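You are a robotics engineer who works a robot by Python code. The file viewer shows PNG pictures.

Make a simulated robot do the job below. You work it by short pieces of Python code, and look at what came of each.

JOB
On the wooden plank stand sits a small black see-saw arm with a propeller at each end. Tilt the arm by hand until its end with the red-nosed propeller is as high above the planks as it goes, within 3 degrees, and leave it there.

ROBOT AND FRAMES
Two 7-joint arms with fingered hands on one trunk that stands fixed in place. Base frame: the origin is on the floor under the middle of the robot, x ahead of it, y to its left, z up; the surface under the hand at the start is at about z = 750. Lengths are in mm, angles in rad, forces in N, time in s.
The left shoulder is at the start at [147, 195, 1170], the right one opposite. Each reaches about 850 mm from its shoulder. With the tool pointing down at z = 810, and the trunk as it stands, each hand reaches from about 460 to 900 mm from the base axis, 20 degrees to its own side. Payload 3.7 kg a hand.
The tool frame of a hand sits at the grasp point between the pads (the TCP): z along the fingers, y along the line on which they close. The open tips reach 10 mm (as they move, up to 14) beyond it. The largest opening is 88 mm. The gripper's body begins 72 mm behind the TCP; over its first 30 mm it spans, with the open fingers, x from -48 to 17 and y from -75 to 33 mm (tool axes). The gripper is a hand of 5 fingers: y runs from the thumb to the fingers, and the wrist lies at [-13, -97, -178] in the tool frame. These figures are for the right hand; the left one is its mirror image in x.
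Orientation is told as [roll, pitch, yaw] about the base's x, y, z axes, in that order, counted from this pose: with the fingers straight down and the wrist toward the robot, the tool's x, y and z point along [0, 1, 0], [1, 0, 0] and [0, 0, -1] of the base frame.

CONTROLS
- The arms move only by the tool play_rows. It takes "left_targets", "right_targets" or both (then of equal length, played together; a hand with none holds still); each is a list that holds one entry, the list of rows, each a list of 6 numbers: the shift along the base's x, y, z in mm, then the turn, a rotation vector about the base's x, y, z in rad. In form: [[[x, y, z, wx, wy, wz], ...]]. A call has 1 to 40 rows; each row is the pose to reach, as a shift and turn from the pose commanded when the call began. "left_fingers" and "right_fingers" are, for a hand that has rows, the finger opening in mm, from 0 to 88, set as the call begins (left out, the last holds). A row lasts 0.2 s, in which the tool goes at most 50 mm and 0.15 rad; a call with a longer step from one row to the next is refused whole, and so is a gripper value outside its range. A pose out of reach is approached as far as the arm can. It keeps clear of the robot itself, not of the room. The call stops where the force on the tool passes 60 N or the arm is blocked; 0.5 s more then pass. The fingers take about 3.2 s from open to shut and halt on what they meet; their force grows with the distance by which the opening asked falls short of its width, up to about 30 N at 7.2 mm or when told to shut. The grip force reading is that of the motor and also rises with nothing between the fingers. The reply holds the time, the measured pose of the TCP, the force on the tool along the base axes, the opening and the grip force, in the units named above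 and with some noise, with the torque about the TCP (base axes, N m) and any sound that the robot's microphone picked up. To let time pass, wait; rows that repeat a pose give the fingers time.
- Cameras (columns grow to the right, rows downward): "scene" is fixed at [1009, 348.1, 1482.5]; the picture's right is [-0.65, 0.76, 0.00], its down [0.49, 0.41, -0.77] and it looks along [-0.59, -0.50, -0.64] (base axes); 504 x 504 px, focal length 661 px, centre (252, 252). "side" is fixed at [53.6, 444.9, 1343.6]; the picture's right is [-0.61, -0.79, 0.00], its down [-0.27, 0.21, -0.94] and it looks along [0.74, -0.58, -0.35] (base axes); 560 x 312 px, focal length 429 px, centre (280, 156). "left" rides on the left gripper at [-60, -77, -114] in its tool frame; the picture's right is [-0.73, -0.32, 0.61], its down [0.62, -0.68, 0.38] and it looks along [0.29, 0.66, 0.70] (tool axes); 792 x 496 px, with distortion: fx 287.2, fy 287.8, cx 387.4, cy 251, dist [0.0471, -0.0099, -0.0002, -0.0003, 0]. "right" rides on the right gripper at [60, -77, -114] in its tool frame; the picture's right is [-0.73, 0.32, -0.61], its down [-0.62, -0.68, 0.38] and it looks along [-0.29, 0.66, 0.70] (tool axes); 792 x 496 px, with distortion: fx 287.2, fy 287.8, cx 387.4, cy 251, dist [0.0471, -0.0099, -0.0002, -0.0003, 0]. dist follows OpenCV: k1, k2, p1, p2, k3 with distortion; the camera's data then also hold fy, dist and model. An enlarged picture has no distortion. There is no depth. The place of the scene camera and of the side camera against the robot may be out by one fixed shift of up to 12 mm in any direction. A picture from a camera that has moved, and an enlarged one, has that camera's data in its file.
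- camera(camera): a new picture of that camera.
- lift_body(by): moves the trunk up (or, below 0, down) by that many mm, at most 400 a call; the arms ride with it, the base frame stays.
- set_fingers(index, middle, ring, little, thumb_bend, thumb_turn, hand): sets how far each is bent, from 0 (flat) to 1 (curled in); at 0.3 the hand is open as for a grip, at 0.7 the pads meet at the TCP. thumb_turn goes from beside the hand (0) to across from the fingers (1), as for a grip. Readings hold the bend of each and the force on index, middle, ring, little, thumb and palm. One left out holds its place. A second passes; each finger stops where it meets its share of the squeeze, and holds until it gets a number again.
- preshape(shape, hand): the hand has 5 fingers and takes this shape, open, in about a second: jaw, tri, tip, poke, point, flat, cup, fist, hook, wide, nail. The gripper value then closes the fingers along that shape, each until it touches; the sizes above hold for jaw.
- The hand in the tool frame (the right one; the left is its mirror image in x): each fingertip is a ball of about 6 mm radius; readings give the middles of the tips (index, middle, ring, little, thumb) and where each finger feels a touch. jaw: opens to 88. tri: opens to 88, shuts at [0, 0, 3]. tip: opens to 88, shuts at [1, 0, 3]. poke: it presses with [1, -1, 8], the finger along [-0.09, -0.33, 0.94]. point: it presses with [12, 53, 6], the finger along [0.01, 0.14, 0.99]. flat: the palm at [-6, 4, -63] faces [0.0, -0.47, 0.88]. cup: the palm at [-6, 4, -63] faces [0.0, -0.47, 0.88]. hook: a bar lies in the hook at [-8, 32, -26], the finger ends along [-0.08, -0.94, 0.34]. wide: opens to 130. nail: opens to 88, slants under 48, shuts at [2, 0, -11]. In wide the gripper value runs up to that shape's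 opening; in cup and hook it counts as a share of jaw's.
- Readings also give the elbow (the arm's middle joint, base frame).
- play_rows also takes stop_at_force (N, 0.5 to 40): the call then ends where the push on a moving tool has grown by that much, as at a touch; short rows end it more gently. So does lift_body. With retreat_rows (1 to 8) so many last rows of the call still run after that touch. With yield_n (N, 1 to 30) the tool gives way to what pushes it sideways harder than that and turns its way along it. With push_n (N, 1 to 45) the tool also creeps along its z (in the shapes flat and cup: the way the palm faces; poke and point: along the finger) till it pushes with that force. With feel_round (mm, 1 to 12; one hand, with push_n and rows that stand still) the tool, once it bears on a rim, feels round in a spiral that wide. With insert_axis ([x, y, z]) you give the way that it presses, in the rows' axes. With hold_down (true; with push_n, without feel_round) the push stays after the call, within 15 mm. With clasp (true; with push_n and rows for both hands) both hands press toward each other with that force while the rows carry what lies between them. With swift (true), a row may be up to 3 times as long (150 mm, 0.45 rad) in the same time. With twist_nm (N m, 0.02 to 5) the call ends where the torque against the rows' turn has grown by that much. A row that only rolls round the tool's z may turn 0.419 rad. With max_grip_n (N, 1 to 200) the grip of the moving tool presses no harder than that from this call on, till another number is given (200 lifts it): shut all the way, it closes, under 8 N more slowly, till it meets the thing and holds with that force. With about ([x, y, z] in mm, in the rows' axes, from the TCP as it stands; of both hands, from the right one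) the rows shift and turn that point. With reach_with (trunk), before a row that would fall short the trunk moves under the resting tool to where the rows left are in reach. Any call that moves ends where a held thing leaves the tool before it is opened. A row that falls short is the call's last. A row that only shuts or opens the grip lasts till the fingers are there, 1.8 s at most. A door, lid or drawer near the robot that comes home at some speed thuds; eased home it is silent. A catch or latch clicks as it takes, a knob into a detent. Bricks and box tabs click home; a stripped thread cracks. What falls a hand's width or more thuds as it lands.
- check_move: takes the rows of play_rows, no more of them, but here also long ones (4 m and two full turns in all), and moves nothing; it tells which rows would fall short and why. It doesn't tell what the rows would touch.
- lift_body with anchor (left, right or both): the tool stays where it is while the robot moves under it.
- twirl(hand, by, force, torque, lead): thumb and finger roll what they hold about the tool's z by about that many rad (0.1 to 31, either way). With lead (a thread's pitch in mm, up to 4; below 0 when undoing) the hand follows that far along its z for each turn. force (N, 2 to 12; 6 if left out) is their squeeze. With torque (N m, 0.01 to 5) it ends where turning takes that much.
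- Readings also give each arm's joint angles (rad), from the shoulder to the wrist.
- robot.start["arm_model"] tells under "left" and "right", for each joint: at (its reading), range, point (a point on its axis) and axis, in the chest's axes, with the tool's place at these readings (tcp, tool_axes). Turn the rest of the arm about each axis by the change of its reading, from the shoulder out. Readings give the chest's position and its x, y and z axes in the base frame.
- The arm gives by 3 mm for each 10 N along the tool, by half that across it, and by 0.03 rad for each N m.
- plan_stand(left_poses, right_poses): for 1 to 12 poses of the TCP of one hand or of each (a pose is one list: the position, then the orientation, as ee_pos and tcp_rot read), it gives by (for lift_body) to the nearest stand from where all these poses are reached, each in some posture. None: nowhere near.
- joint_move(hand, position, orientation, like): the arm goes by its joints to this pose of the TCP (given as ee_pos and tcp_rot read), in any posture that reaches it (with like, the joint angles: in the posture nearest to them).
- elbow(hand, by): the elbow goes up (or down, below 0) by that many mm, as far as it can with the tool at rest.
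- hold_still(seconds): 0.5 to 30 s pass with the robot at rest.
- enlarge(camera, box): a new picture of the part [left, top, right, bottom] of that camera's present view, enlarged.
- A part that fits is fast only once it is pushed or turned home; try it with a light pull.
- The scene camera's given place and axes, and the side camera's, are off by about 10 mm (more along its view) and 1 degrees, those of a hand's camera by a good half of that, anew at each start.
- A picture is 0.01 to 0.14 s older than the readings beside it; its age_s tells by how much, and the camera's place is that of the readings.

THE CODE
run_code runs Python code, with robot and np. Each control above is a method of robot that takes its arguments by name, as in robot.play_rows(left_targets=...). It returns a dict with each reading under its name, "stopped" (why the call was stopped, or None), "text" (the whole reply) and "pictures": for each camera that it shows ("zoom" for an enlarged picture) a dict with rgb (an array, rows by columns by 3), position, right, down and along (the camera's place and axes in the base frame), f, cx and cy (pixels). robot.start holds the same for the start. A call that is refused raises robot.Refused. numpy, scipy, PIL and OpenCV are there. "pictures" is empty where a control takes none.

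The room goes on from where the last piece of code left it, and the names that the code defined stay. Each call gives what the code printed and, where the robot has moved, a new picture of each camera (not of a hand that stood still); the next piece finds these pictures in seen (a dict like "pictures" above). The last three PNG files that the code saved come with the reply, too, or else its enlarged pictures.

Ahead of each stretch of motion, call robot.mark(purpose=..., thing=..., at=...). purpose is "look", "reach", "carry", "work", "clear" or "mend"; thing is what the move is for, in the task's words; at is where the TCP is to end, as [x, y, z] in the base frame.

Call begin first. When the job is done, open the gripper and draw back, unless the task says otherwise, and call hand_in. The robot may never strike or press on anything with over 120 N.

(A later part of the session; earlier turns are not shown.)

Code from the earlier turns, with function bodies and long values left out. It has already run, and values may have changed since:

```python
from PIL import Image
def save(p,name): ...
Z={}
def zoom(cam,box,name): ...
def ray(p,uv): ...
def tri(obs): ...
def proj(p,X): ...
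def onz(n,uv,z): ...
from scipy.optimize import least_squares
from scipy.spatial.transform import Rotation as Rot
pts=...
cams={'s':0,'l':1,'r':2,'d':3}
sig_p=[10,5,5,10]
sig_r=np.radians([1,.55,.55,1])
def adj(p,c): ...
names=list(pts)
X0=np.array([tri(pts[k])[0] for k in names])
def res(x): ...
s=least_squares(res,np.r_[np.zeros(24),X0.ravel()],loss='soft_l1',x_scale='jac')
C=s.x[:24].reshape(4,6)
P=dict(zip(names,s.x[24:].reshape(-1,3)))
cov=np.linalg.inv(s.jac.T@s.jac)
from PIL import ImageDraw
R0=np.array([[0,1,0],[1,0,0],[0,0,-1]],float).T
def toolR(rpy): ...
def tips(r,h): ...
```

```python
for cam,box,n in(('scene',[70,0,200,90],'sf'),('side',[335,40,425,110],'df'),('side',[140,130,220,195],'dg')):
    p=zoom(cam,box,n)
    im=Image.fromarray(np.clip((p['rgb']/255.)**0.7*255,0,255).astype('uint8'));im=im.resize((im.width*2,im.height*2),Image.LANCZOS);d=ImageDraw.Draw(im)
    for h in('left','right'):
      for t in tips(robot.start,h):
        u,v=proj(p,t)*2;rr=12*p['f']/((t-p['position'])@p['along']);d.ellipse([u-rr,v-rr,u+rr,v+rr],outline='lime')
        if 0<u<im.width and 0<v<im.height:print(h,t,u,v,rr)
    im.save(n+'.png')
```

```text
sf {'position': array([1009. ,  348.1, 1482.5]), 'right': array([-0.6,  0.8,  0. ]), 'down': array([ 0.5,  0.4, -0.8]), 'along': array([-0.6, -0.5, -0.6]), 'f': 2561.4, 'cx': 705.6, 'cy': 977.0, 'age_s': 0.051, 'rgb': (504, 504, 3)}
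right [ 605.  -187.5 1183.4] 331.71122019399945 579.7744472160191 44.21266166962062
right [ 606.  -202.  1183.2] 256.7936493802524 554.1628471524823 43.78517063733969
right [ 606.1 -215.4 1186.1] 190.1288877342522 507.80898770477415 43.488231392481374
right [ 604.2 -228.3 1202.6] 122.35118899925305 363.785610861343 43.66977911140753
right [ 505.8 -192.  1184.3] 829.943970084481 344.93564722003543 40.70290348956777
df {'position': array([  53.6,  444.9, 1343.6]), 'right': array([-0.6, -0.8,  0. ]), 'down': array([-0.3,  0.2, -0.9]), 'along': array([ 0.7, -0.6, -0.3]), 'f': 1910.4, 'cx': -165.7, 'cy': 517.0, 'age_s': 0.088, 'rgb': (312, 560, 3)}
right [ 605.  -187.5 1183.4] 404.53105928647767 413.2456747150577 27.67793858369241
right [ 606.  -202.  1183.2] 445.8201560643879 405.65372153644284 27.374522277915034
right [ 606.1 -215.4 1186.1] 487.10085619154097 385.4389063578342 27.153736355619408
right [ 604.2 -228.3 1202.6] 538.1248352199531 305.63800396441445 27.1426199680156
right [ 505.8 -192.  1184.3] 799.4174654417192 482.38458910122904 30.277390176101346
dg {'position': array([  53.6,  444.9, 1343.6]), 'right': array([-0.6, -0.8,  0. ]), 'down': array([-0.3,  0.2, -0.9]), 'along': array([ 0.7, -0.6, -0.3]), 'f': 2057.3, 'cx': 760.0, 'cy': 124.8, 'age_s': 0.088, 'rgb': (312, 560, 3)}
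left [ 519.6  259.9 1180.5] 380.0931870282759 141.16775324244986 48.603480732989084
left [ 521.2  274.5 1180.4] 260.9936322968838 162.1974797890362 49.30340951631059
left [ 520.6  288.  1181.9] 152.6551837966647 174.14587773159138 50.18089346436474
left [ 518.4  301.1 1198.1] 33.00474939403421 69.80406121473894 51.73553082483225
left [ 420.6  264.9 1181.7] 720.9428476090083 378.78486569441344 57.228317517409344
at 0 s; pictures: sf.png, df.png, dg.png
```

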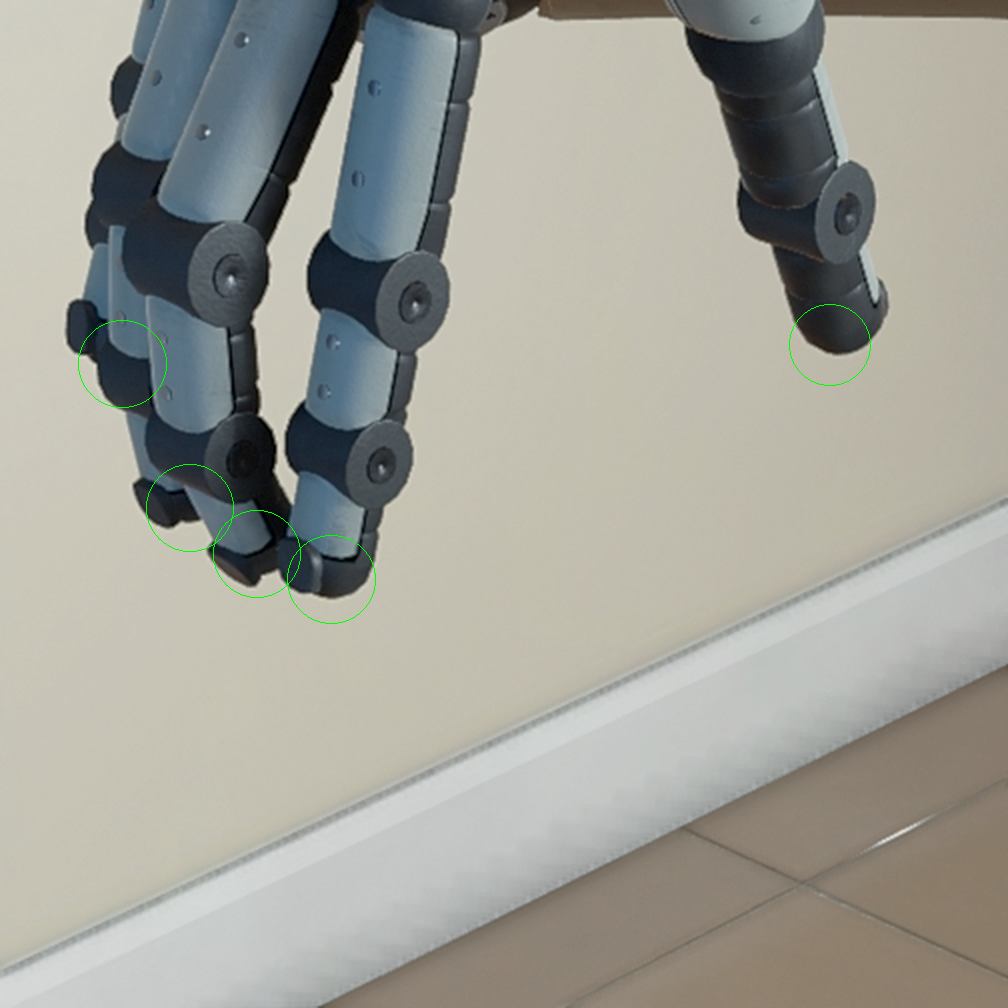

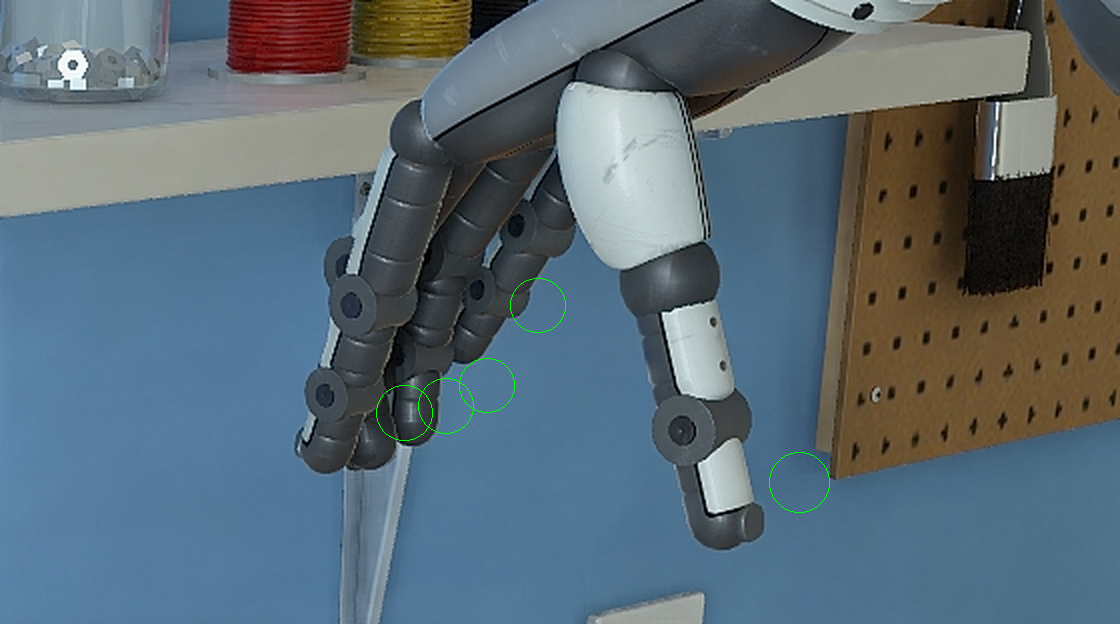

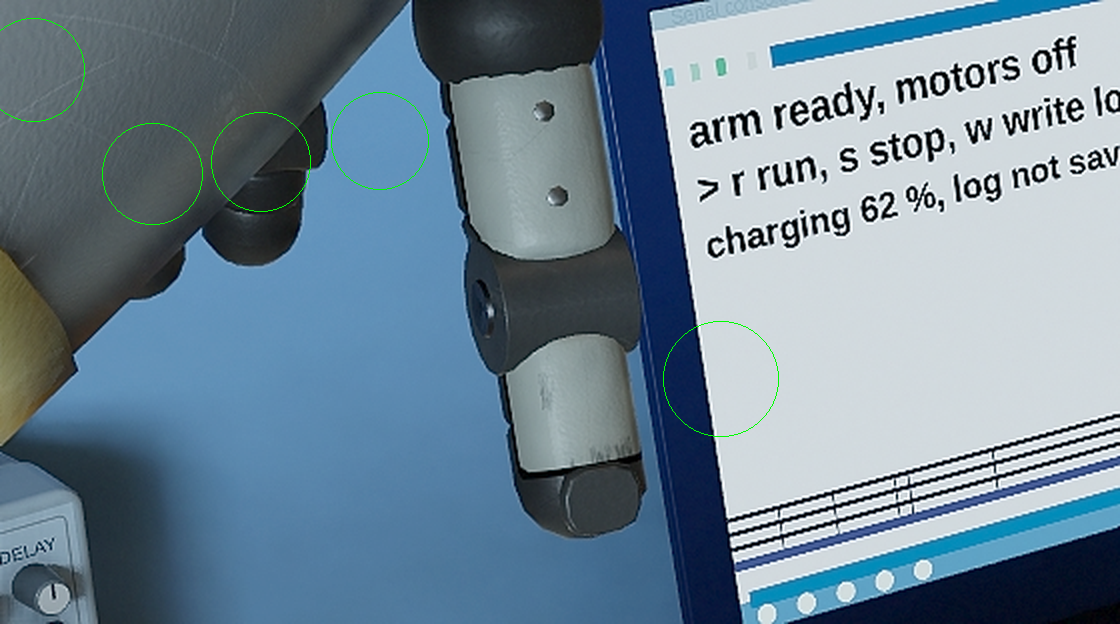

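```python
TL=tips(robot.start,'left');TR=tips(robot.start,'right')
known=[('sf',TR[0],(330,553),3),('sf',TR[4],(838,310),3),
('df',TR[0],(326,446),2),('df',TR[1],(368,442),2),('df',TR[2],(412,420),2),('df',TR[3],(465,337),2),('df',TR[4],(722,517),2),
('dg',TL[0],(252,216),3),('dg',TL[4],(578,476),4),('dg',TL[1],(136,249),4),
('lf',TL[0],(731,158),3),('lf',TL[1],(670,215),3),('lf',TL[2],(596,256),3),('lf',TL[4],(1000,855),7),
('rf',TR[0],(852,150),3),('rf',TR[1],(915,209),3),('rf',TR[2],(991,252),3),('rf',TR[4],(575,860),7)]
pts['h1']=pts['h1'][:2]
def res(x):
    C=x[:24].reshape(4,6);X=x[24:].reshape(-1,3);r=[]
    for i in range(4): r+=list(C[i,:3]/sig_p[i])+list(C[i,3:]/sig_r[i])
    for k,P in zip(names,X):
        for n,uv in pts[k]:
            r+=list((proj(adj(Z[n],C[cams[n[0]]]),P)-uv)/1.5)
    for n,P,uv,sg in known:
        r+=list((proj(adj(Z[n],C[cams[n[0]]]),P)-np.array(uv)/2)/sg)
    return np.array(r)
s=least_squares(res,s.x,x_scale='jac')
C=s.x[:24].reshape(4,6);P=dict(zip(names,s.x[24:].reshape(-1,3)))
print(C[:,:3],np.degrees(C[:,3:]));print(s.fun[-36:],s.cost)
for k in names: print(k,P[k],max(np.abs(proj(adj(Z[n],C[cams[n[0]]]),P[k])-uv).max().round(1) for n,uv in pts[k]))
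cov=np.linalg.inv(s.jac.T@s.jac);print(np.sqrt(np.diag(cov))[24:].reshape(-1,3)[-3])
A={n:adj(p,C[cams[n[0]]]) for n,p in Z.items()}
S0={k:adj(robot.start['pictures'][k],C[i]) for k,i in(('scene',0),('left',1),('right',2),('side',3))}
zb=P['bumpR'][2]
print('bumpL',onz(A['l2'],(405,326),zb),[onz(A['l2'],q,zb) for q in((381,309),(408,289),(435,349),(406,368))])
print('bumpR',[onz(A['l3'],q,zb) for q in((356,416),(406,380),(494,424),(440,460))])
print('bladeL',onz(A['l4'],(184,244),P['bladein'][2]))
print('boltsL',onz(A['l2'],(372,332),P['boltfar'][2]),onz(A['l2'],(358,391),P['boltfar'][2]))
print(robot.start['arm_model']['left'])
```

```text
[[ -5.  -19.8  -0.6]
 [  6.7   5.6   1.3]
 [  4.7  -7.7  -4.5]
 [  1.  -12.8   6.1]] [[ 1.  -0.1 -0.4]
 [ 0.4 -0.  -0.4]
 [-0.1  0.  -0.6]
 [ 0.1 -0.1 -0.6]]
[ 0.3 -0.2 -0.1  0.1  0.7  0.4  0.6 -0.6  0.  -0.3 -0.5  0.4 -0.1  0.6
 -0.4  0.3  0.4 -0.7 -1.1 -1.   0.4  0.2 -0.6 -0.7  1.3  1.  -0.  -1.1
 -0.3  0.5  0.4 -0.2 -0.4  0.   0.5 -0.6] 24.710073756819355
nose [660.5 -71.1 984.7] 0.7
boltfar [ 674.5 -101.9  800.4] 1.1
boltnear [ 642.8 -128.1  800.6] 1.2
bladein [653.7  -8.7 964.2] 1.4
bladeout [ 669.2 -134.3  963.1] 1.6
bumpR [661.4 -56.9 801.6] 0.7
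h1 [ 606.7 -143.8  781.3] 0.1
h2 [ 607.7 -100.7  781.1] 0.5
h3 [ 712.  -141.6  780.4] 0.2
h4 [ 712.6 -107.5  780.3] 0.8
platA [614.3 243.6 943. ] 2.5
platB [610.4 177.6 941.7] 1.8
platC [709.6 241.2 941.9] 0.2
platbolt [695.  229.1 947.2] 0.9
rodend [555.8 196.8 920.5] 0.3
tieLhead [655.1 293.8 917.9] 0.2
tieLfar [681.5 292.6 936.4] 0.3
escLnear [662.  314.6 934.2] 1.2
escLfar [679.7 314.3 934.2] 0.1
woodcorner [623.9 148.3 940.8] 1.4
[2.1 0.9 2.1]
bumpL [673.  433.  801.6] [array([695.3, 444.5, 801.6]), array([694.8, 418.9, 801.6]), array([646. , 420.1, 801.6]), array([647.3, 445.4, 801.6])]
bumpR [array([683.8, -44.2, 801.6]), array([682.9, -70. , 801.6]), array([635.3, -68. , 801.6]), array([636.6, -43.2, 801.6])]
bladeL [711.3 407.7 964.2]
boltsL [685.6 459.  800.4] [655.3 487.3 800.4]
{'at': [1.58755, 1.11963, -0.3927, 2.33717, 1.47463, -2.0101, 0.96552], 'range': [[-1.15192, 2.96706], [-0.40143, 2.56563], [-2.56563, 2.56563], [0.03491, 2.51327], [-2.86234, 2.86234], [-2.00713, 2.00713], [-3.00197, 3.00197]], 'point': [[20.0, 125.0, 0.0], [20.0, 195.0, 0.0], [63.5, 284.8, 0.7], [174.9, 489.5, 30.3], [184.8, 432.3, 115.1], [171.1, 276.8, 254.0], [216.7, 276.8, 223.3]], 'axis': [[0.0, -1.0, 0.0], [-0.0168, 0.0, 0.9999], [-0.4359, -0.8999, -0.0073], [0.8378, -0.4028, -0.3686], [0.0655, 0.7444, -0.6645], [-0.4591, -0.5688, -0.6824], [-0.8297, 0.0, 0.5582]], 'slides': [False, False, False, False, False, False, False], 'tcp': [320.7, 264.2, 117.6], 'tool_axes': [[0.0001, 1.0, 0.0001], [0.9451, -0.0001, 0.3267], [0.3267, 0.0001, -0.9451]]}
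at 0 s; pictures: none, as the robot has not moved
```

```python
zoom('left',[480,205,580,295],'l5')
zoom('right',[0,70,100,200],'r4')
A={n:adj(p,C[cams[n[0]]]) for n,p in Z.items()}
piv=np.array([667.5,194,920.5]);u=np.array([0.026,1,0]);u/=np.linalg.norm(u);ax=np.cross(u,[0,0,1]);up=np.array([0,0,1.])
def onside(p,uv,off):
    o,d=ray(p,uv);t=(off-(o-piv)@ax)/(d@ax);X=o+t*d-piv;return np.array([X@u,X[2]])
for n,q in(('d2',(497,160)),('d2',(514,187)),('d2',(250,242)),('d2',(268,283)),('l4',(440,243)),('l4',(440,286)),('l4',(217,421)),('l4',(654,123)),('d4',(150,150)),('d4',(150,177))):
    print(n,q,onside(A[n],q,-10))
cur=np.array(robot.start['left_ee_pos'])
hov=np.array([671,305,1000.])
print(robot.check_move(left_targets=[[list(hov-cur)+[0,0,0],list(hov-cur+[0,0,-60])+[0,0,0],list(hov-cur+[0,0,-115])+[0,0,0]]])['text'])
```

```text
l5 {'position': array([ 391.5,  203.8, 1296.2]), 'right': array([-0.3, -0.7, -0.6]), 'down': array([-0.7,  0.6, -0.4]), 'along': array([ 0.7,  0.3, -0.7]), 'f': 1602.7, 'cx': -389.0, 'cy': 254.4, 'age_s': 0.038, 'rgb': (498, 792, 3)}
r4 {'position': array([ 480. , -131.3, 1300.9]), 'right': array([ 0.3, -0.7,  0.6]), 'down': array([-0.7, -0.6, -0.4]), 'along': array([ 0.7, -0.3, -0.7]), 'f': 1148.8, 'cx': 1555.0, 'cy': 691.2, 'age_s': 0.017, 'rgb': (498, 792, 3)}
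d2 (497, 160) [43.1  4.1]
d2 (514, 187) [ 37.6 -11.6]
d2 (250, 242) [138.3   8.4]
d2 (268, 283) [134.9 -12.2]
l4 (440, 243) [134.9  10.7]
l4 (440, 286) [150.  -10.8]
l4 (217, 421) [248.7   7.6]
l4 (654, 123) [ 52.8 -10.4]
d4 (150, 150) [-162.5    8.3]
d4 (150, 177) [-161.9  -12.4]
every row is in reach
left fingertips at the last pose, as now bent (base frame): [[719.0, 299.0, 883.0], [720.0, 313.0, 882.0], [720.0, 327.0, 885.0], [718.0, 340.0, 901.0], [620.0, 304.0, 884.0]]
at 0 s; pictures: scene, side, l5.png, r4.png
```

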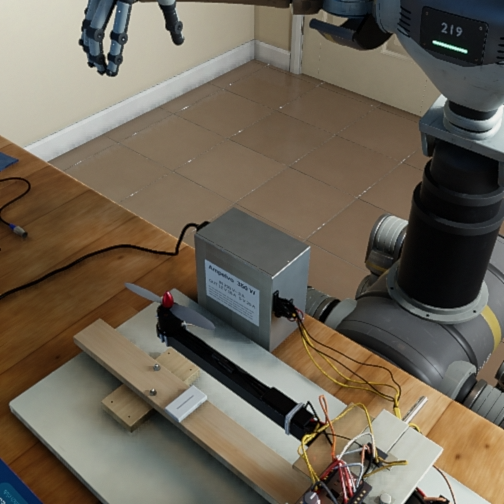

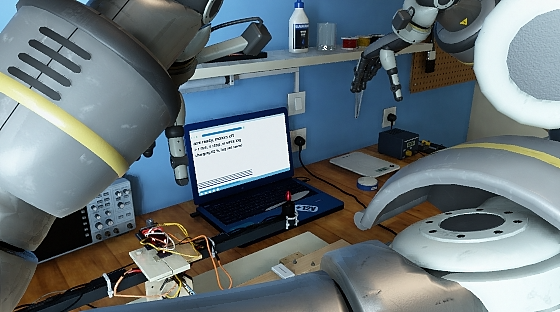

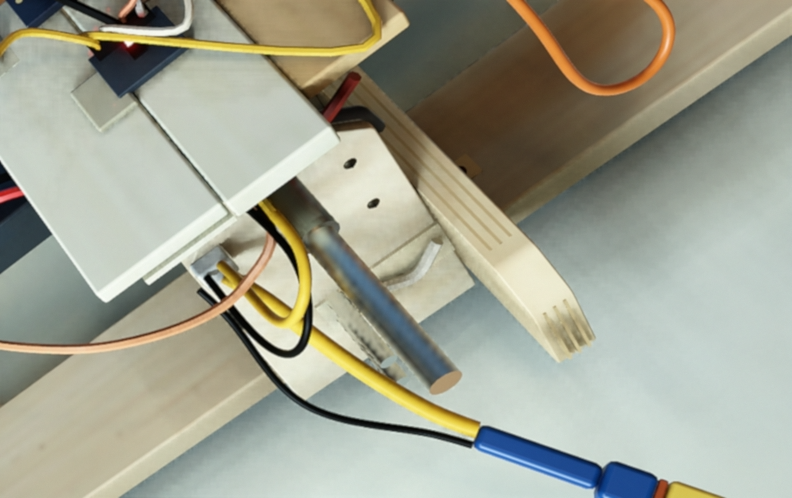

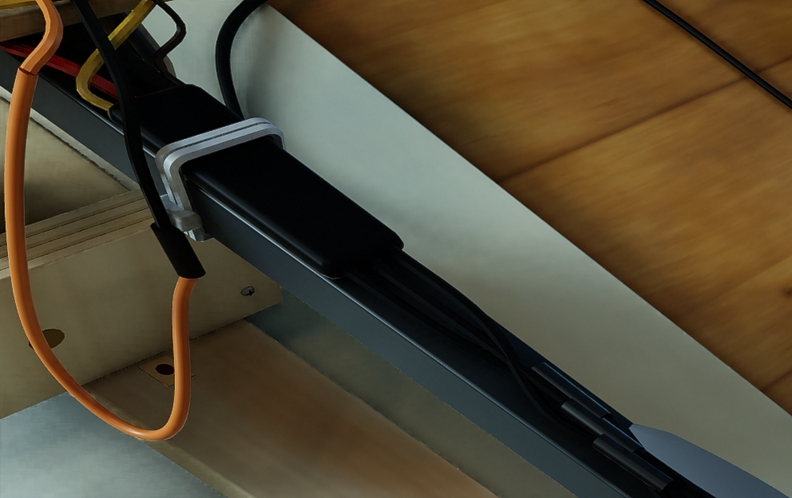

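```python
hov=np.array([671,304,985.])
robot.mark(purpose='reach',thing='see-saw arm, the half opposite the red-nosed propeller',at=hov.tolist())
r=robot.preshape(shape='poke',hand='left')
print(r['text'])
cur=np.array(robot.start['left_ee_pos'])
P1=np.array([660,302,1100.])
N=12;rows=[]
for i in range(1,N+1):
    t=i/N;t=t*t*(3-2*t)
    q=(1-t)**2*cur+2*t*(1-t)*P1+t*t*hov
    rows.append(list(q-cur)+[0,0,0])
print(np.linalg.norm(np.diff(np.vstack([np.zeros(6),rows])[:,:3],axis=0),axis=1))
r=robot.play_rows(left_targets=[rows]);cmd=hov.copy()
print(r['text'])
```

```text
time: 1.6
left_ee_pos: [470.3, 265.1, 1182.6]
left_tcp_rot: [0.001, 0.0, 0.0]
left_wrist_force: [0.2, 0.2, 0.4]
left_wrist_torque: [-0.03, 0.02, 0.0]
left_finger_gap: 0.0
left_grasp_force: 0.0
left_shape: poke
left_bend: [0.65, 0.92, 0.93, 0.92, 1.0, 0.93]
left_finger forces: [0.1, 0.0, 0.0, 0.0, 0.0, 0.0]
left_fingertips: [[-0.2, 6.2, 4.3], [6.2, -2.8, -38.3], [21.0, -6.2, -42.8], [32.4, -7.4, -47.3], [-10.5, 1.1, -32.0]]
left_joint angles: [1.588, 1.121, -0.393, 2.337, 1.475, -2.011, 0.965]
left_elbow: [302.2, 488.8, 1148.4]
right_ee_pos: [556.3, -192.2, 1185.8]
right_tcp_rot: [0.001, 0.0, 0.0]
right_wrist_force: [0.4, -0.7, -0.5]
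right_wrist_torque: [0.0, -0.01, 0.01]
right_finger_gap: 87.7
right_grasp_force: 0.1
right_shape: jaw
right_bend: [0.3, 0.3, 0.3, 0.3, 0.3, 0.97]
right_finger forces: [0.0, 0.1, 0.1, 0.1, 0.0, 0.0]
right_fingertips: [[4.8, 48.7, 2.4], [-9.7, 49.7, 2.6], [-23.1, 49.8, -0.3], [-36.0, 47.9, -16.8], [0.3, -50.5, 1.5]]
right_joint angles: [1.855, 0.876, -0.826, 2.108, -1.862, 1.925, -2.124]
right_elbow: [377.7, -435.2, 1180.7]
trunk travel left (down, up): [-191.0, 225.0]
chest position: [127.2, 0.5, 1175.8]
chest axes: [[0.9451, 0.0, -0.3268], [0.0, 1.0, 0.0], [0.3268, 0.0, 0.9451]]
[ 8.2 22.1 31.7 36.9 38.4 36.9 33.6 29.3 24.5 19.  12.5  4.5]
time: 4.3
left_ee_pos: [670.0, 303.2, 985.1]
left_tcp_rot: [0.001, 0.001, 0.0]
left_wrist_force: [0.2, 0.0, -0.1]
left_wrist_torque: [-0.03, 0.03, 0.01]
left_finger_gap: 0.0
left_grasp_force: 0.1
left_shape: poke
left_bend: [0.71, 0.93, 0.95, 0.96, 1.0, 1.0]
left_finger forces: [0.0, 0.0, 0.0, 0.1, 0.0, 0.0]
left_fingertips: [[-1.8, -1.8, 1.8], [6.5, -2.8, -39.3], [21.5, -5.7, -45.7], [31.2, -6.4, -51.8], [-7.1, -2.5, -36.2]]
left_joint angles: [1.285, 1.007, -0.768, 1.81, 0.941, -1.36, 0.611]
left_elbow: [315.6, 466.0, 1074.0]
right_ee_pos: [556.3, -192.2, 1185.8]
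right_tcp_rot: [0.001, 0.0, -0.002]
right_wrist_force: [0.0, 0.2, 0.6]
right_wrist_torque: [0.0, 0.01, -0.02]
right_finger_gap: 87.7
right_grasp_force: 0.0
right_shape: jaw
right_bend: [0.3, 0.3, 0.3, 0.3, 0.3, 0.97]
right_finger forces: [0.1, 0.0, 0.1, 0.0, 0.1, 0.0]
right_fingertips: [[4.8, 48.7, 2.4], [-9.7, 49.7, 2.6], [-23.1, 49.8, -0.3], [-36.0, 47.9, -16.8], [0.3, -50.5, 1.5]]
right_joint angles: [1.854, 0.876, -0.827, 2.108, -1.862, 1.923, -2.124]
right_elbow: [375.8, -436.4, 1177.8]
left joints allow a turn about the tool's z of: [3.142, -2.793]
trunk travel left (down, up): [-191.0, 225.0]
chest position: [127.0, 0.6, 1176.1]
chest axes: [[0.9454, 0.0, -0.326], [0.0, 1.0, -0.0001], [0.326, 0.0001, 0.9454]]
at 4 s; pictures: scene, left, side
```

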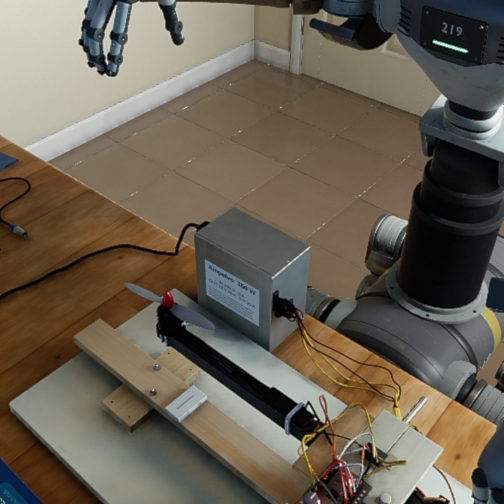

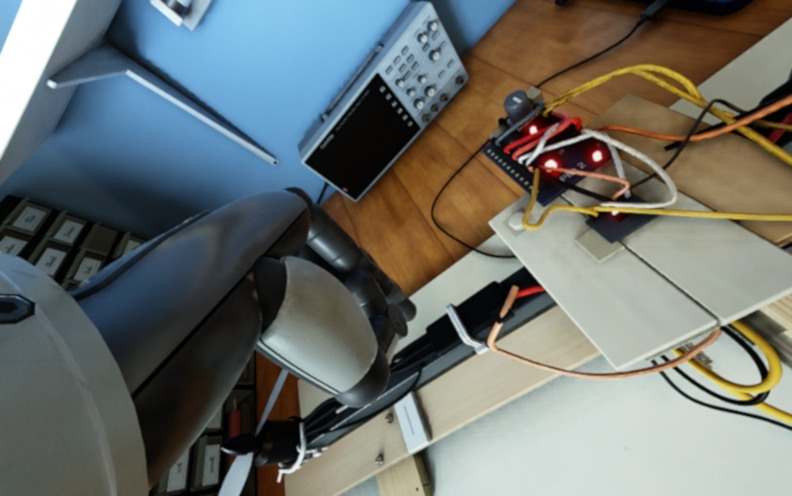

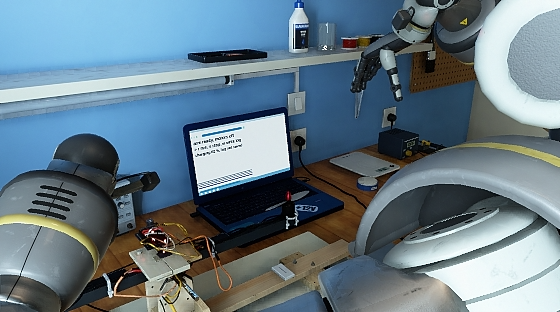

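```python
def zoomq(cam,box,name):
    p=robot.enlarge(camera=cam,box=box)['pictures']['zoom'];Z[name]=p;A[name]=adj(p,C[cams[name[0]]]);save(p,name+'.png');return A[name]
def overlay(name,Ps,g=0.6,sc=2):
    p=A[name];im=Image.fromarray(np.clip((p['rgb']/255.)**g*255,0,255).astype('uint8'));im=im.resize((im.width*sc,im.height*sc),Image.LANCZOS);d=ImageDraw.Draw(im)
    for t,rad,col in Ps:
        u_,v_=proj(p,t)*sc;rr=abs(rad*sc*p['f']/((t-p['position'])@p['along']));d.ellipse([u_-rr,v_-rr,u_+rr,v_+rr],outline=col)
    im.save(name+'.png')
zoomq('left',[370,250,560,390],'l6')
t=tips(r,'left')[0];print(t)
overlay('l6',[(t,6,'lime'),(np.array([t[0],t[1],935]),1,'red')]+[(P[k],.7,'cyan') for k in('tieLhead','tieLfar','escLnear','escLfar')])
zoomq('left',[210,350,450,496],'l7')
```

```text
[668.2 301.4 983.3]
at 4 s; pictures: l6.png, l7.png
```

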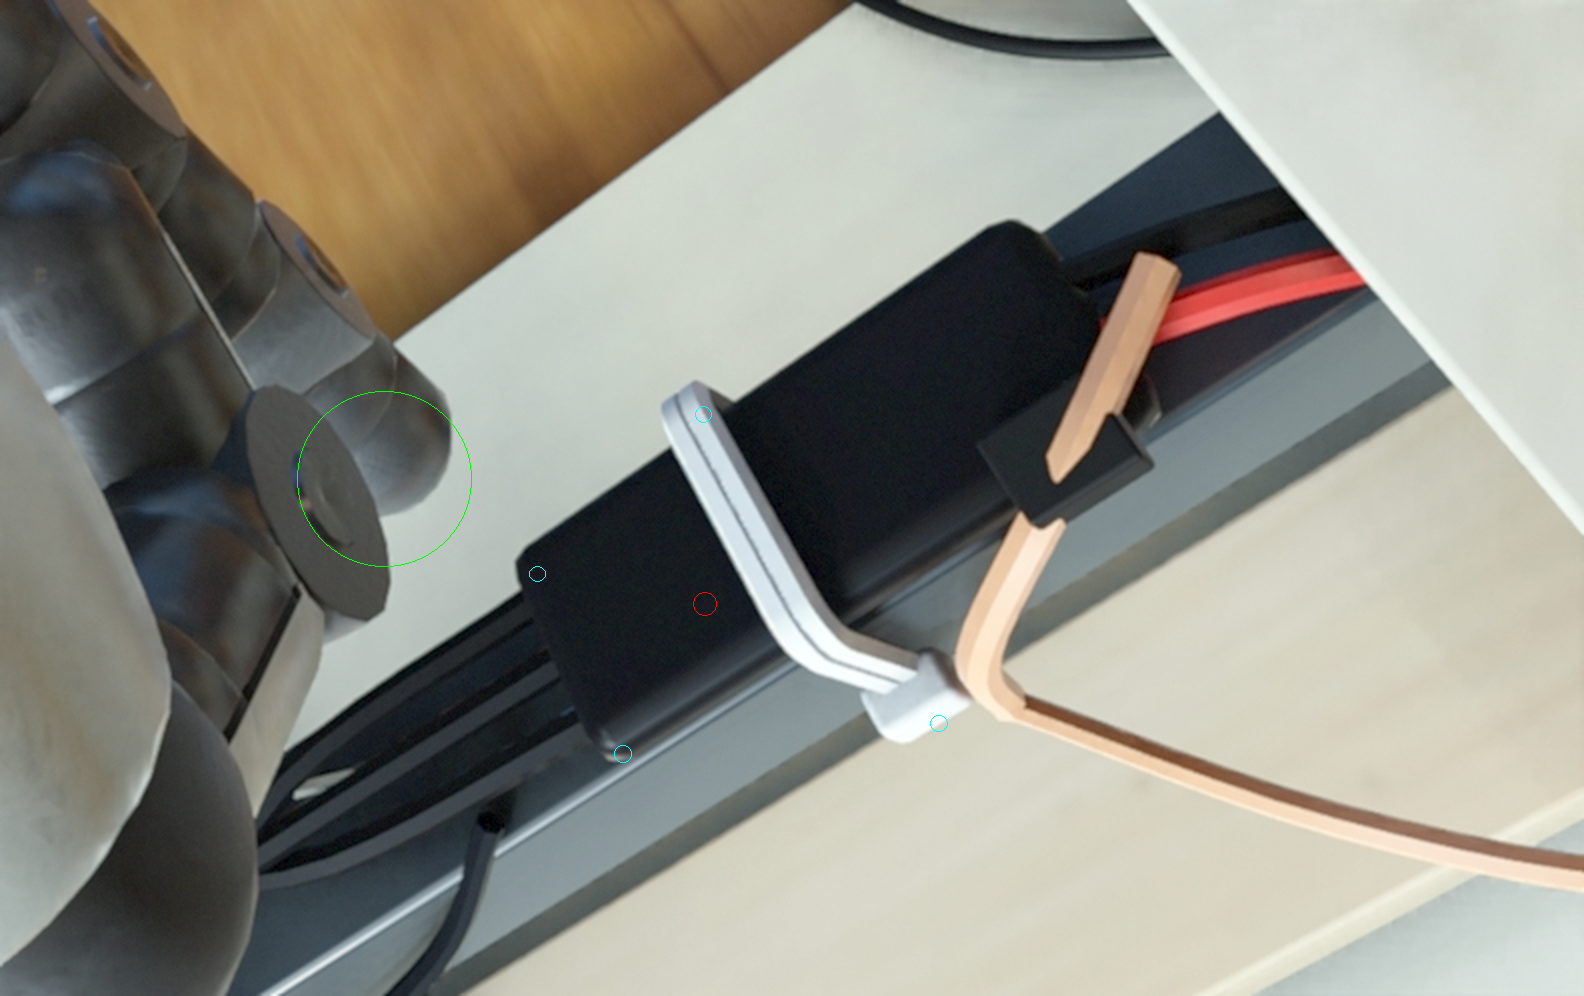

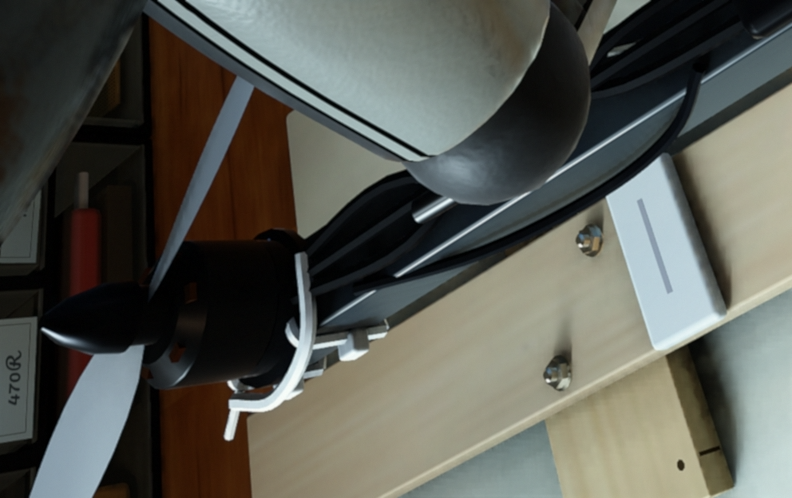

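```python
def arc(deg,rr=110.5,h=21):
    a=np.radians(deg)
    return np.array([671.5,194+rr*np.cos(a)+h*np.sin(a)+2.5,920-rr*np.sin(a)+h*np.cos(a)+1.8])
way=[]
a0=arc(0)
for i in range(1,10):
    t=i/9;q=cmd+(a0-cmd)*np.array([min(1,1.5*t),min(1,1.5*t),t]);way.append(q)
angs=[2.3,4.6,6.9,9.2,11.5,13.8,16,18,19.6,20.8,21.7]+list(np.arange(22.4,30,0.6))
way+=[arc(a) for a in angs]
robot.mark(purpose='work',thing='see-saw arm: press the black-nosed end down to its stop',at=arc(23.5).tolist())
r=robot.play_rows(left_targets=[[list(q-cmd)+[0,0,0] for q in way]],stop_at_force=6)
print(r['stopped']);print(r['text'])
```

```text
stopped in row 23 (left hand): the force on the tool changed by as much as was asked; the commanded pose now lies on the row's line, as far along as the tool got
time: 9.5
left_ee_pos: [670.8, 306.0, 902.4]
left_tcp_rot: [0.001, 0.0, 0.0]
left_wrist_force: [-0.4, 0.8, 2.0]
left_wrist_torque: [0.0, 0.0, 0.01]
left_finger_gap: 0.0
left_grasp_force: 0.0
left_shape: poke
left_bend: [0.71, 0.93, 0.95, 0.96, 1.0, 1.0]
left_finger forces: [2.1, 0.0, 0.0, 0.0, 0.0, 0.0]
left_fingertips: [[-1.8, -0.2, 3.2], [6.5, -2.8, -39.3], [21.5, -5.7, -45.7], [31.2, -6.4, -51.8], [-5.1, -1.7, -35.2]]
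left_touch: [[-4.3, 2.4, 8.7], -, -, -, -]
left_joint angles: [1.126, 0.997, -0.798, 1.761, 0.834, -1.18, 0.625]
left_elbow: [303.8, 463.7, 1046.5]
right_ee_pos: [555.9, -192.5, 1185.9]
right_tcp_rot: [0.001, 0.0, -0.002]
right_wrist_force: [-0.1, 0.1, 0.1]
right_wrist_torque: [-0.01, -0.04, -0.02]
right_finger_gap: 87.7
right_grasp_force: 0.0
right_shape: jaw
right_bend: [0.3, 0.3, 0.3, 0.3, 0.3, 0.97]
right_finger forces: [0.0, 0.1, 0.0, 0.0, 0.1, 0.0]
right_fingertips: [[4.8, 48.7, 2.4], [-9.7, 49.7, 2.6], [-23.1, 49.8, -0.3], [-36.0, 47.9, -16.8], [0.3, -50.5, 1.5]]
right_joint angles: [1.854, 0.878, -0.827, 2.108, -1.862, 1.925, -2.124]
right_elbow: [375.8, -436.4, 1177.8]
left joints allow a turn about the tool's z of: [2.967, -2.618]
trunk travel left (down, up): [-191.0, 224.0]
chest position: [126.7, 0.5, 1176.1]
chest axes: [[0.9454, 0.0, -0.3259], [0.0, 1.0, 0.0], [0.3259, 0.0, 0.9454]]
stopped in row 23 (left hand): the force on the tool changed by as much as was asked; the commanded pose now lies on the row's line, as far along as the tool got
at 9 s; pictures: scene, left, side
```

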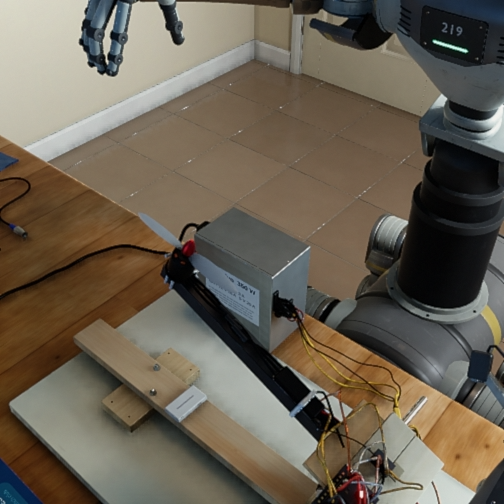

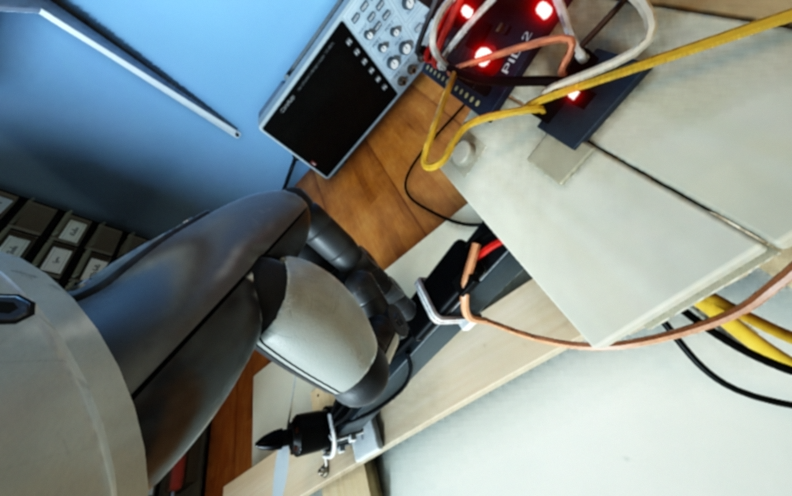

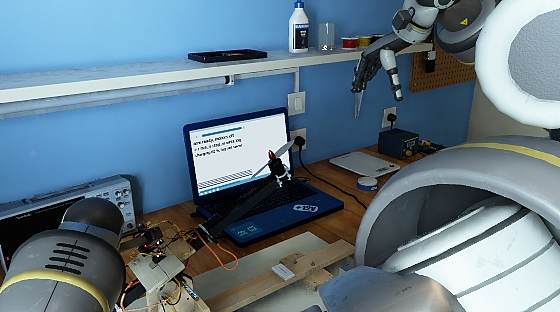

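```python
zoomq('left',[280,385,420,490],'l8');overlay('l8',[],g=0.7)
zoomq('scene',[125,195,235,305],'s5')
zoomq('side',[230,125,330,205],'d5')
def rotp(X,deg): return piv+Rot.from_rotvec(-ax*np.radians(deg)).apply(X-piv)
for a in(18,20,21,22,23,24): print(a,rotp(P['nose'],a),proj(A['s5'],rotp(P['nose'],a)),proj(A['d5'],rotp(P['nose'],a)))
```

```text
18 [ 661.3  -38.3 1063.5] [274.3 244.7] [260.8 127.4]
20 [ 661.5  -33.1 1071.6] [289.1 226.2] [252.2 114.2]
21 [ 661.5  -30.5 1075.5] [297.1 217.2] [247.7 107.7]
22 [ 661.6  -27.7 1079.4] [305.4 208.4] [243.1 101.3]
23 [ 661.7  -24.9 1083.2] [314.  199.9] [238.3  94.9]
24 [ 661.8  -22.1 1087. ] [322.9 191.6] [233.3  88.6]
at 9 s; pictures: l8.png, s5.png, d5.png
```

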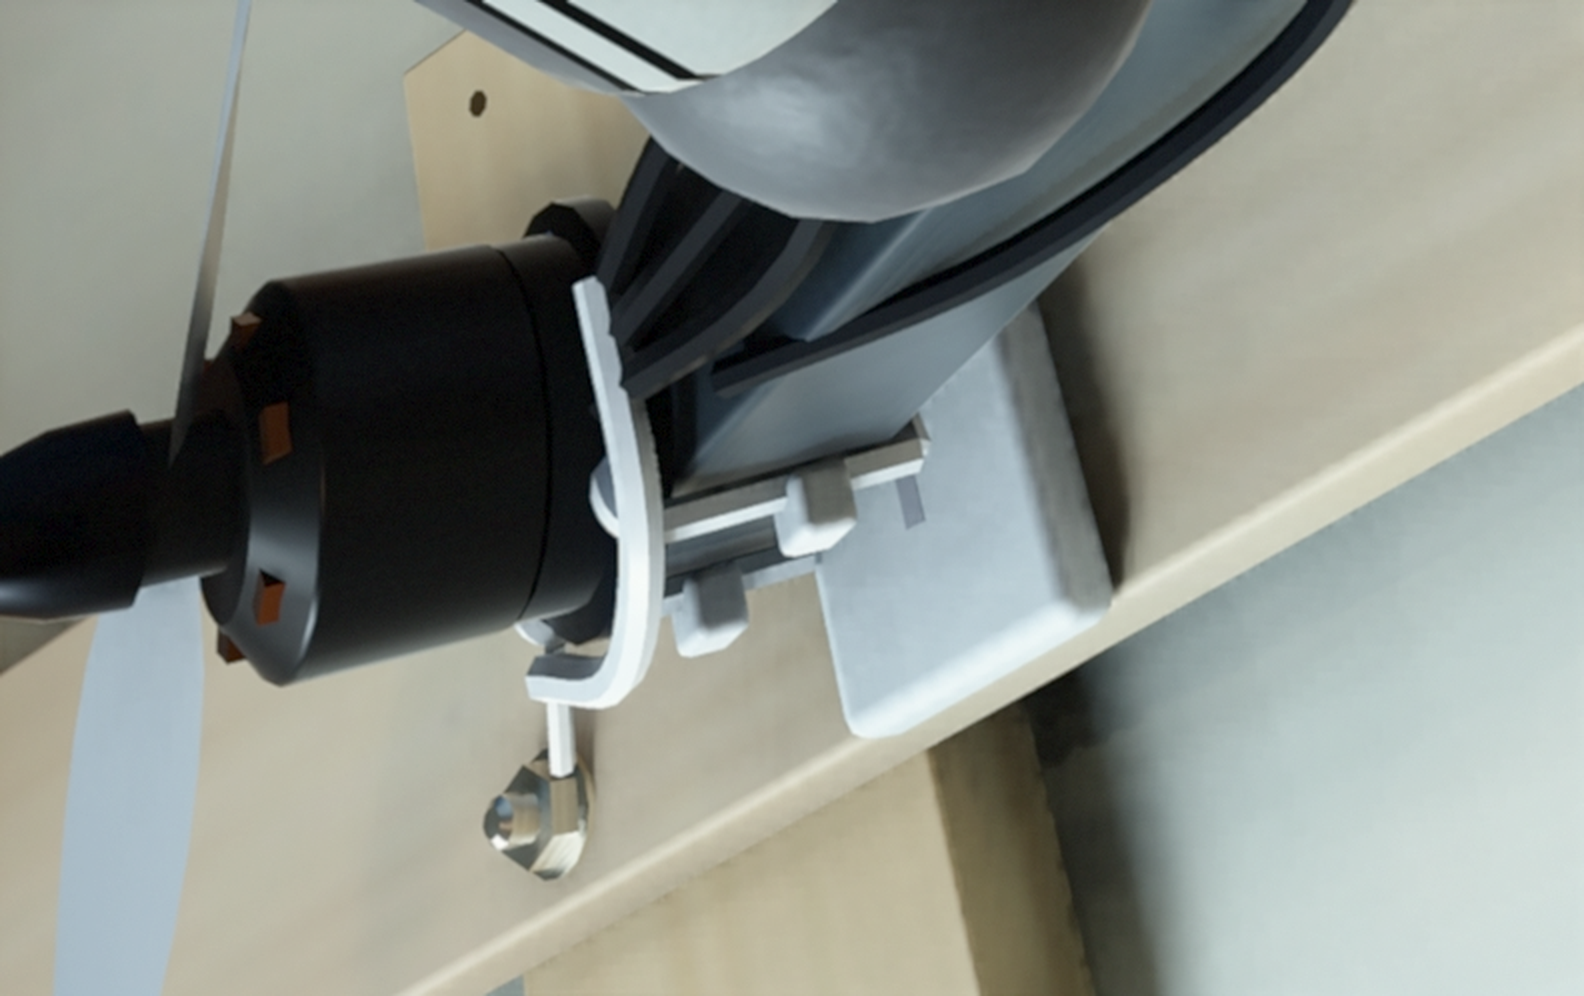

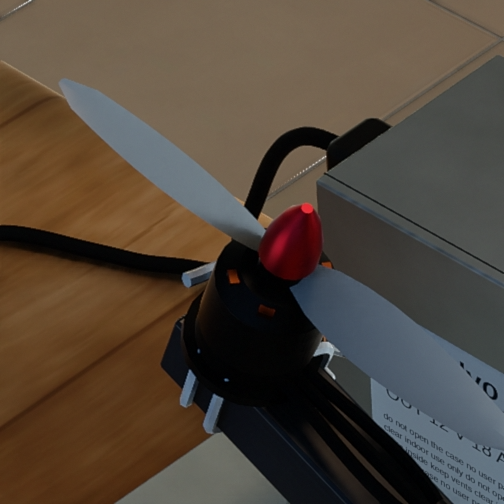

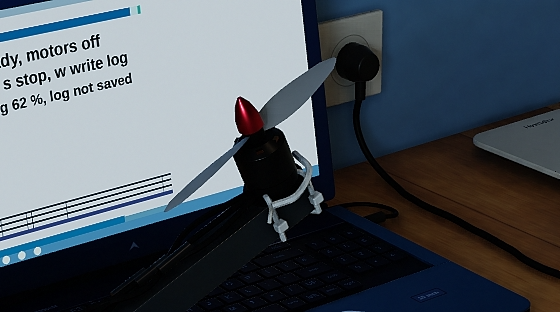

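```python
cur=np.array(r['left_ee_pos']);end=np.array([610,315,1080.]);P1=cur+[0,12,120]
robot.mark(purpose='clear',thing='see-saw arm',at=end.tolist())
N=10;rows=[]
for i in range(1,N+1):
    t=i/N;t=t*t*(3-2*t)
    rows.append(list((1-t)**2*cur+2*t*(1-t)*P1+t*t*end-cur)+[0,0,0])
r=robot.play_rows(left_targets=[rows])
print(r['stopped'],r['time'],r['left_ee_pos'],r['left_wrist_force'],[l for l in r['text'].split('\n') if 'sound' in l or 'heard' in l])
zoomq('scene',[125,195,235,305],'s6')
zoomq('side',[230,125,330,205],'d6')
```

```text
None 11.9 [609.8, 314.7, 1079.0] [0.9, 0.6, -0.6] []
at 12 s; pictures: scene, left, side, s6.png, d6.png
```

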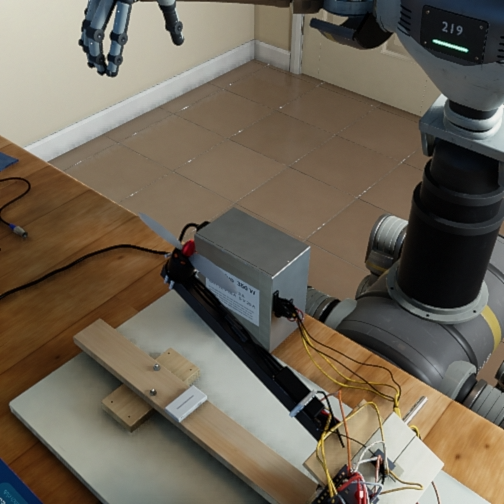

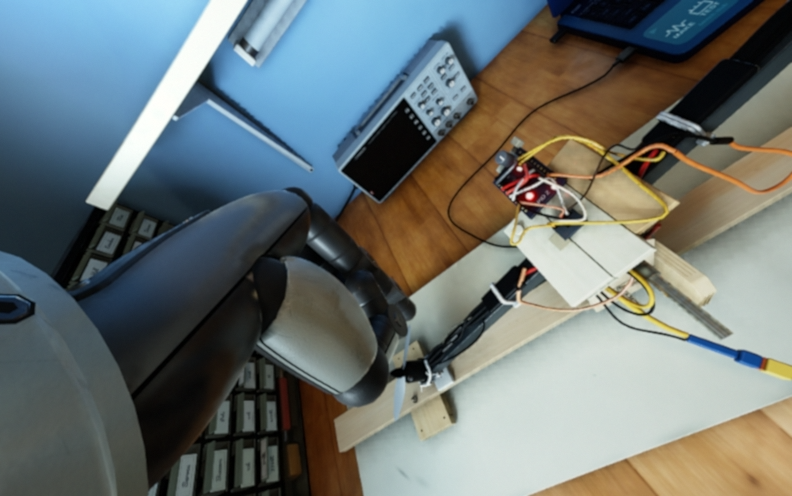

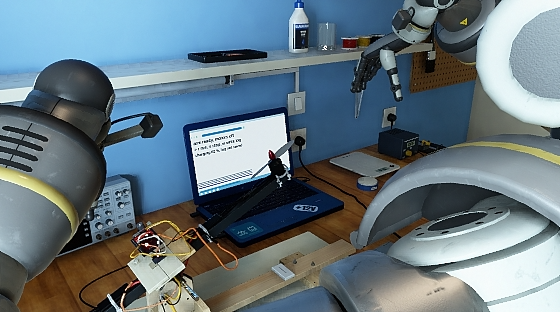

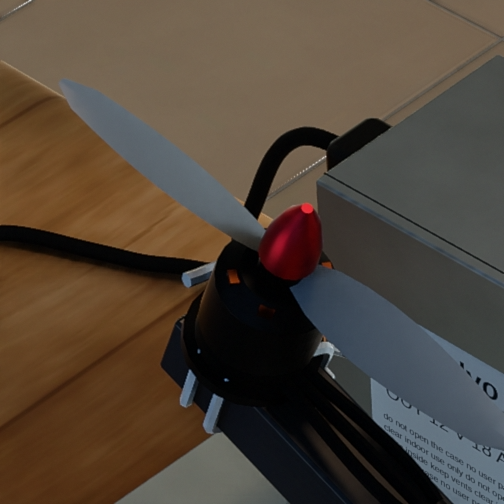

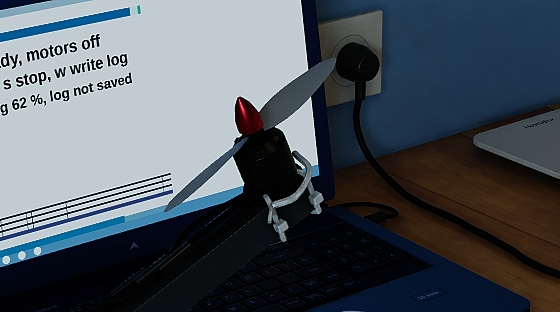

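```python
r=robot.preshape(shape='jaw',hand='left')
print(r['stopped'],r['time'],r['left_ee_pos'],r['left_finger_gap'],r['left_bend'],r['left_finger forces'])
zoomq('scene',[125,195,235,305],'s7')
for n in('s5','s6','s7'):
    a=Z[n]['rgb'].astype(int);m=(a[...,0]>70)&(a[...,0]>3*a[...,1])&(a[...,2]>=a[...,1]);m[:195]=0;m[290:]=0
    ys,xs=np.nonzero(m);print(n,xs.mean().round(2),ys.mean().round(2),len(xs))
_=zoomq('left',[380,330,490,420],'l9')
```

```text
None 12.8 [609.8, 314.8, 1079.2] 77.3 [0.33, 0.36, 0.37, 0.41, 0.36, 0.98] [0.1, 0.0, 0.0, 0.0, 0.0, 0.0]
s5 292.66 232.46 1512
s6 289.36 233.21 1281
s7 289.32 233.21 1267
at 13 s; pictures: scene, left, side, s7.png, l9.png
```

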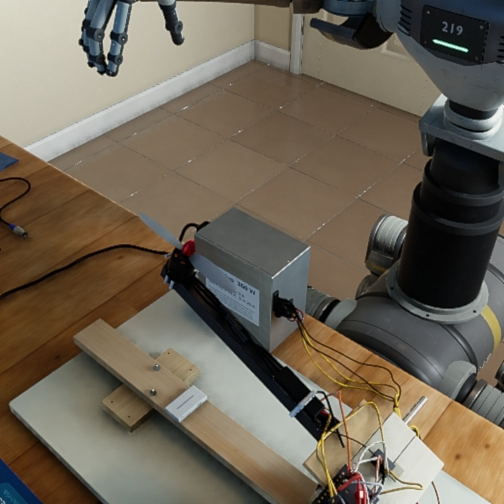

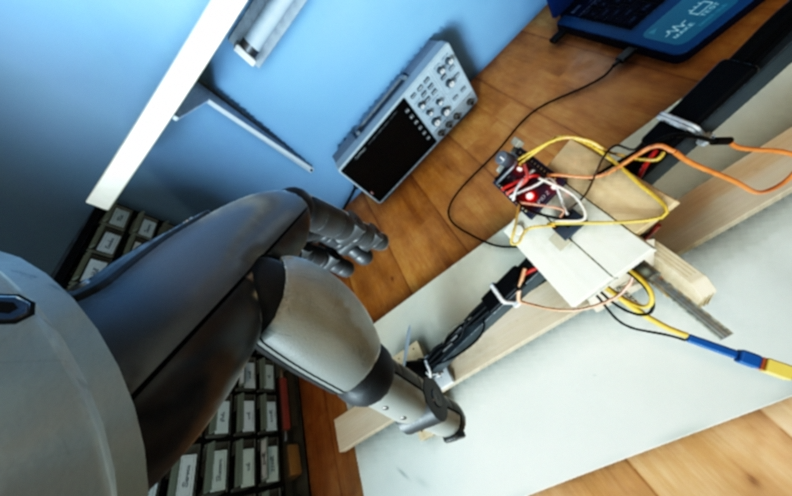

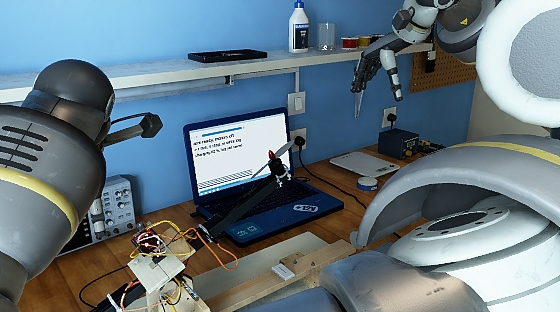

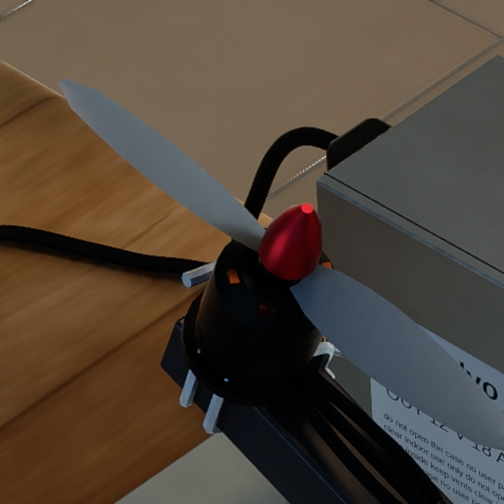

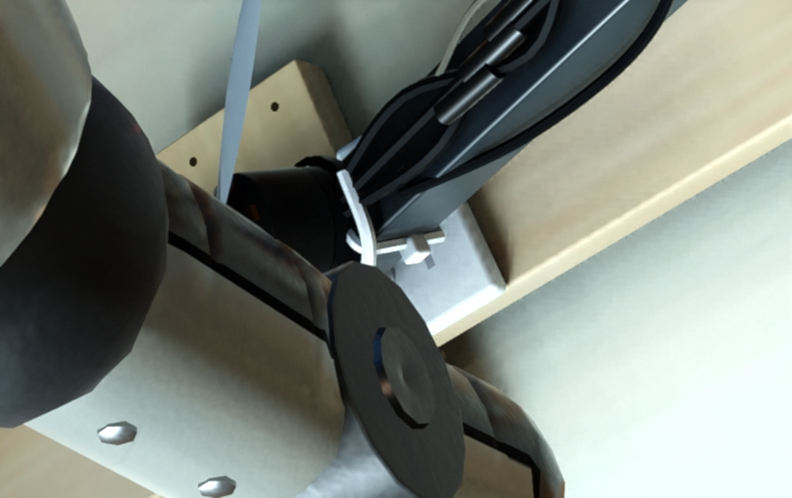

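Request:
hand_in()

```text
Handed in.
```

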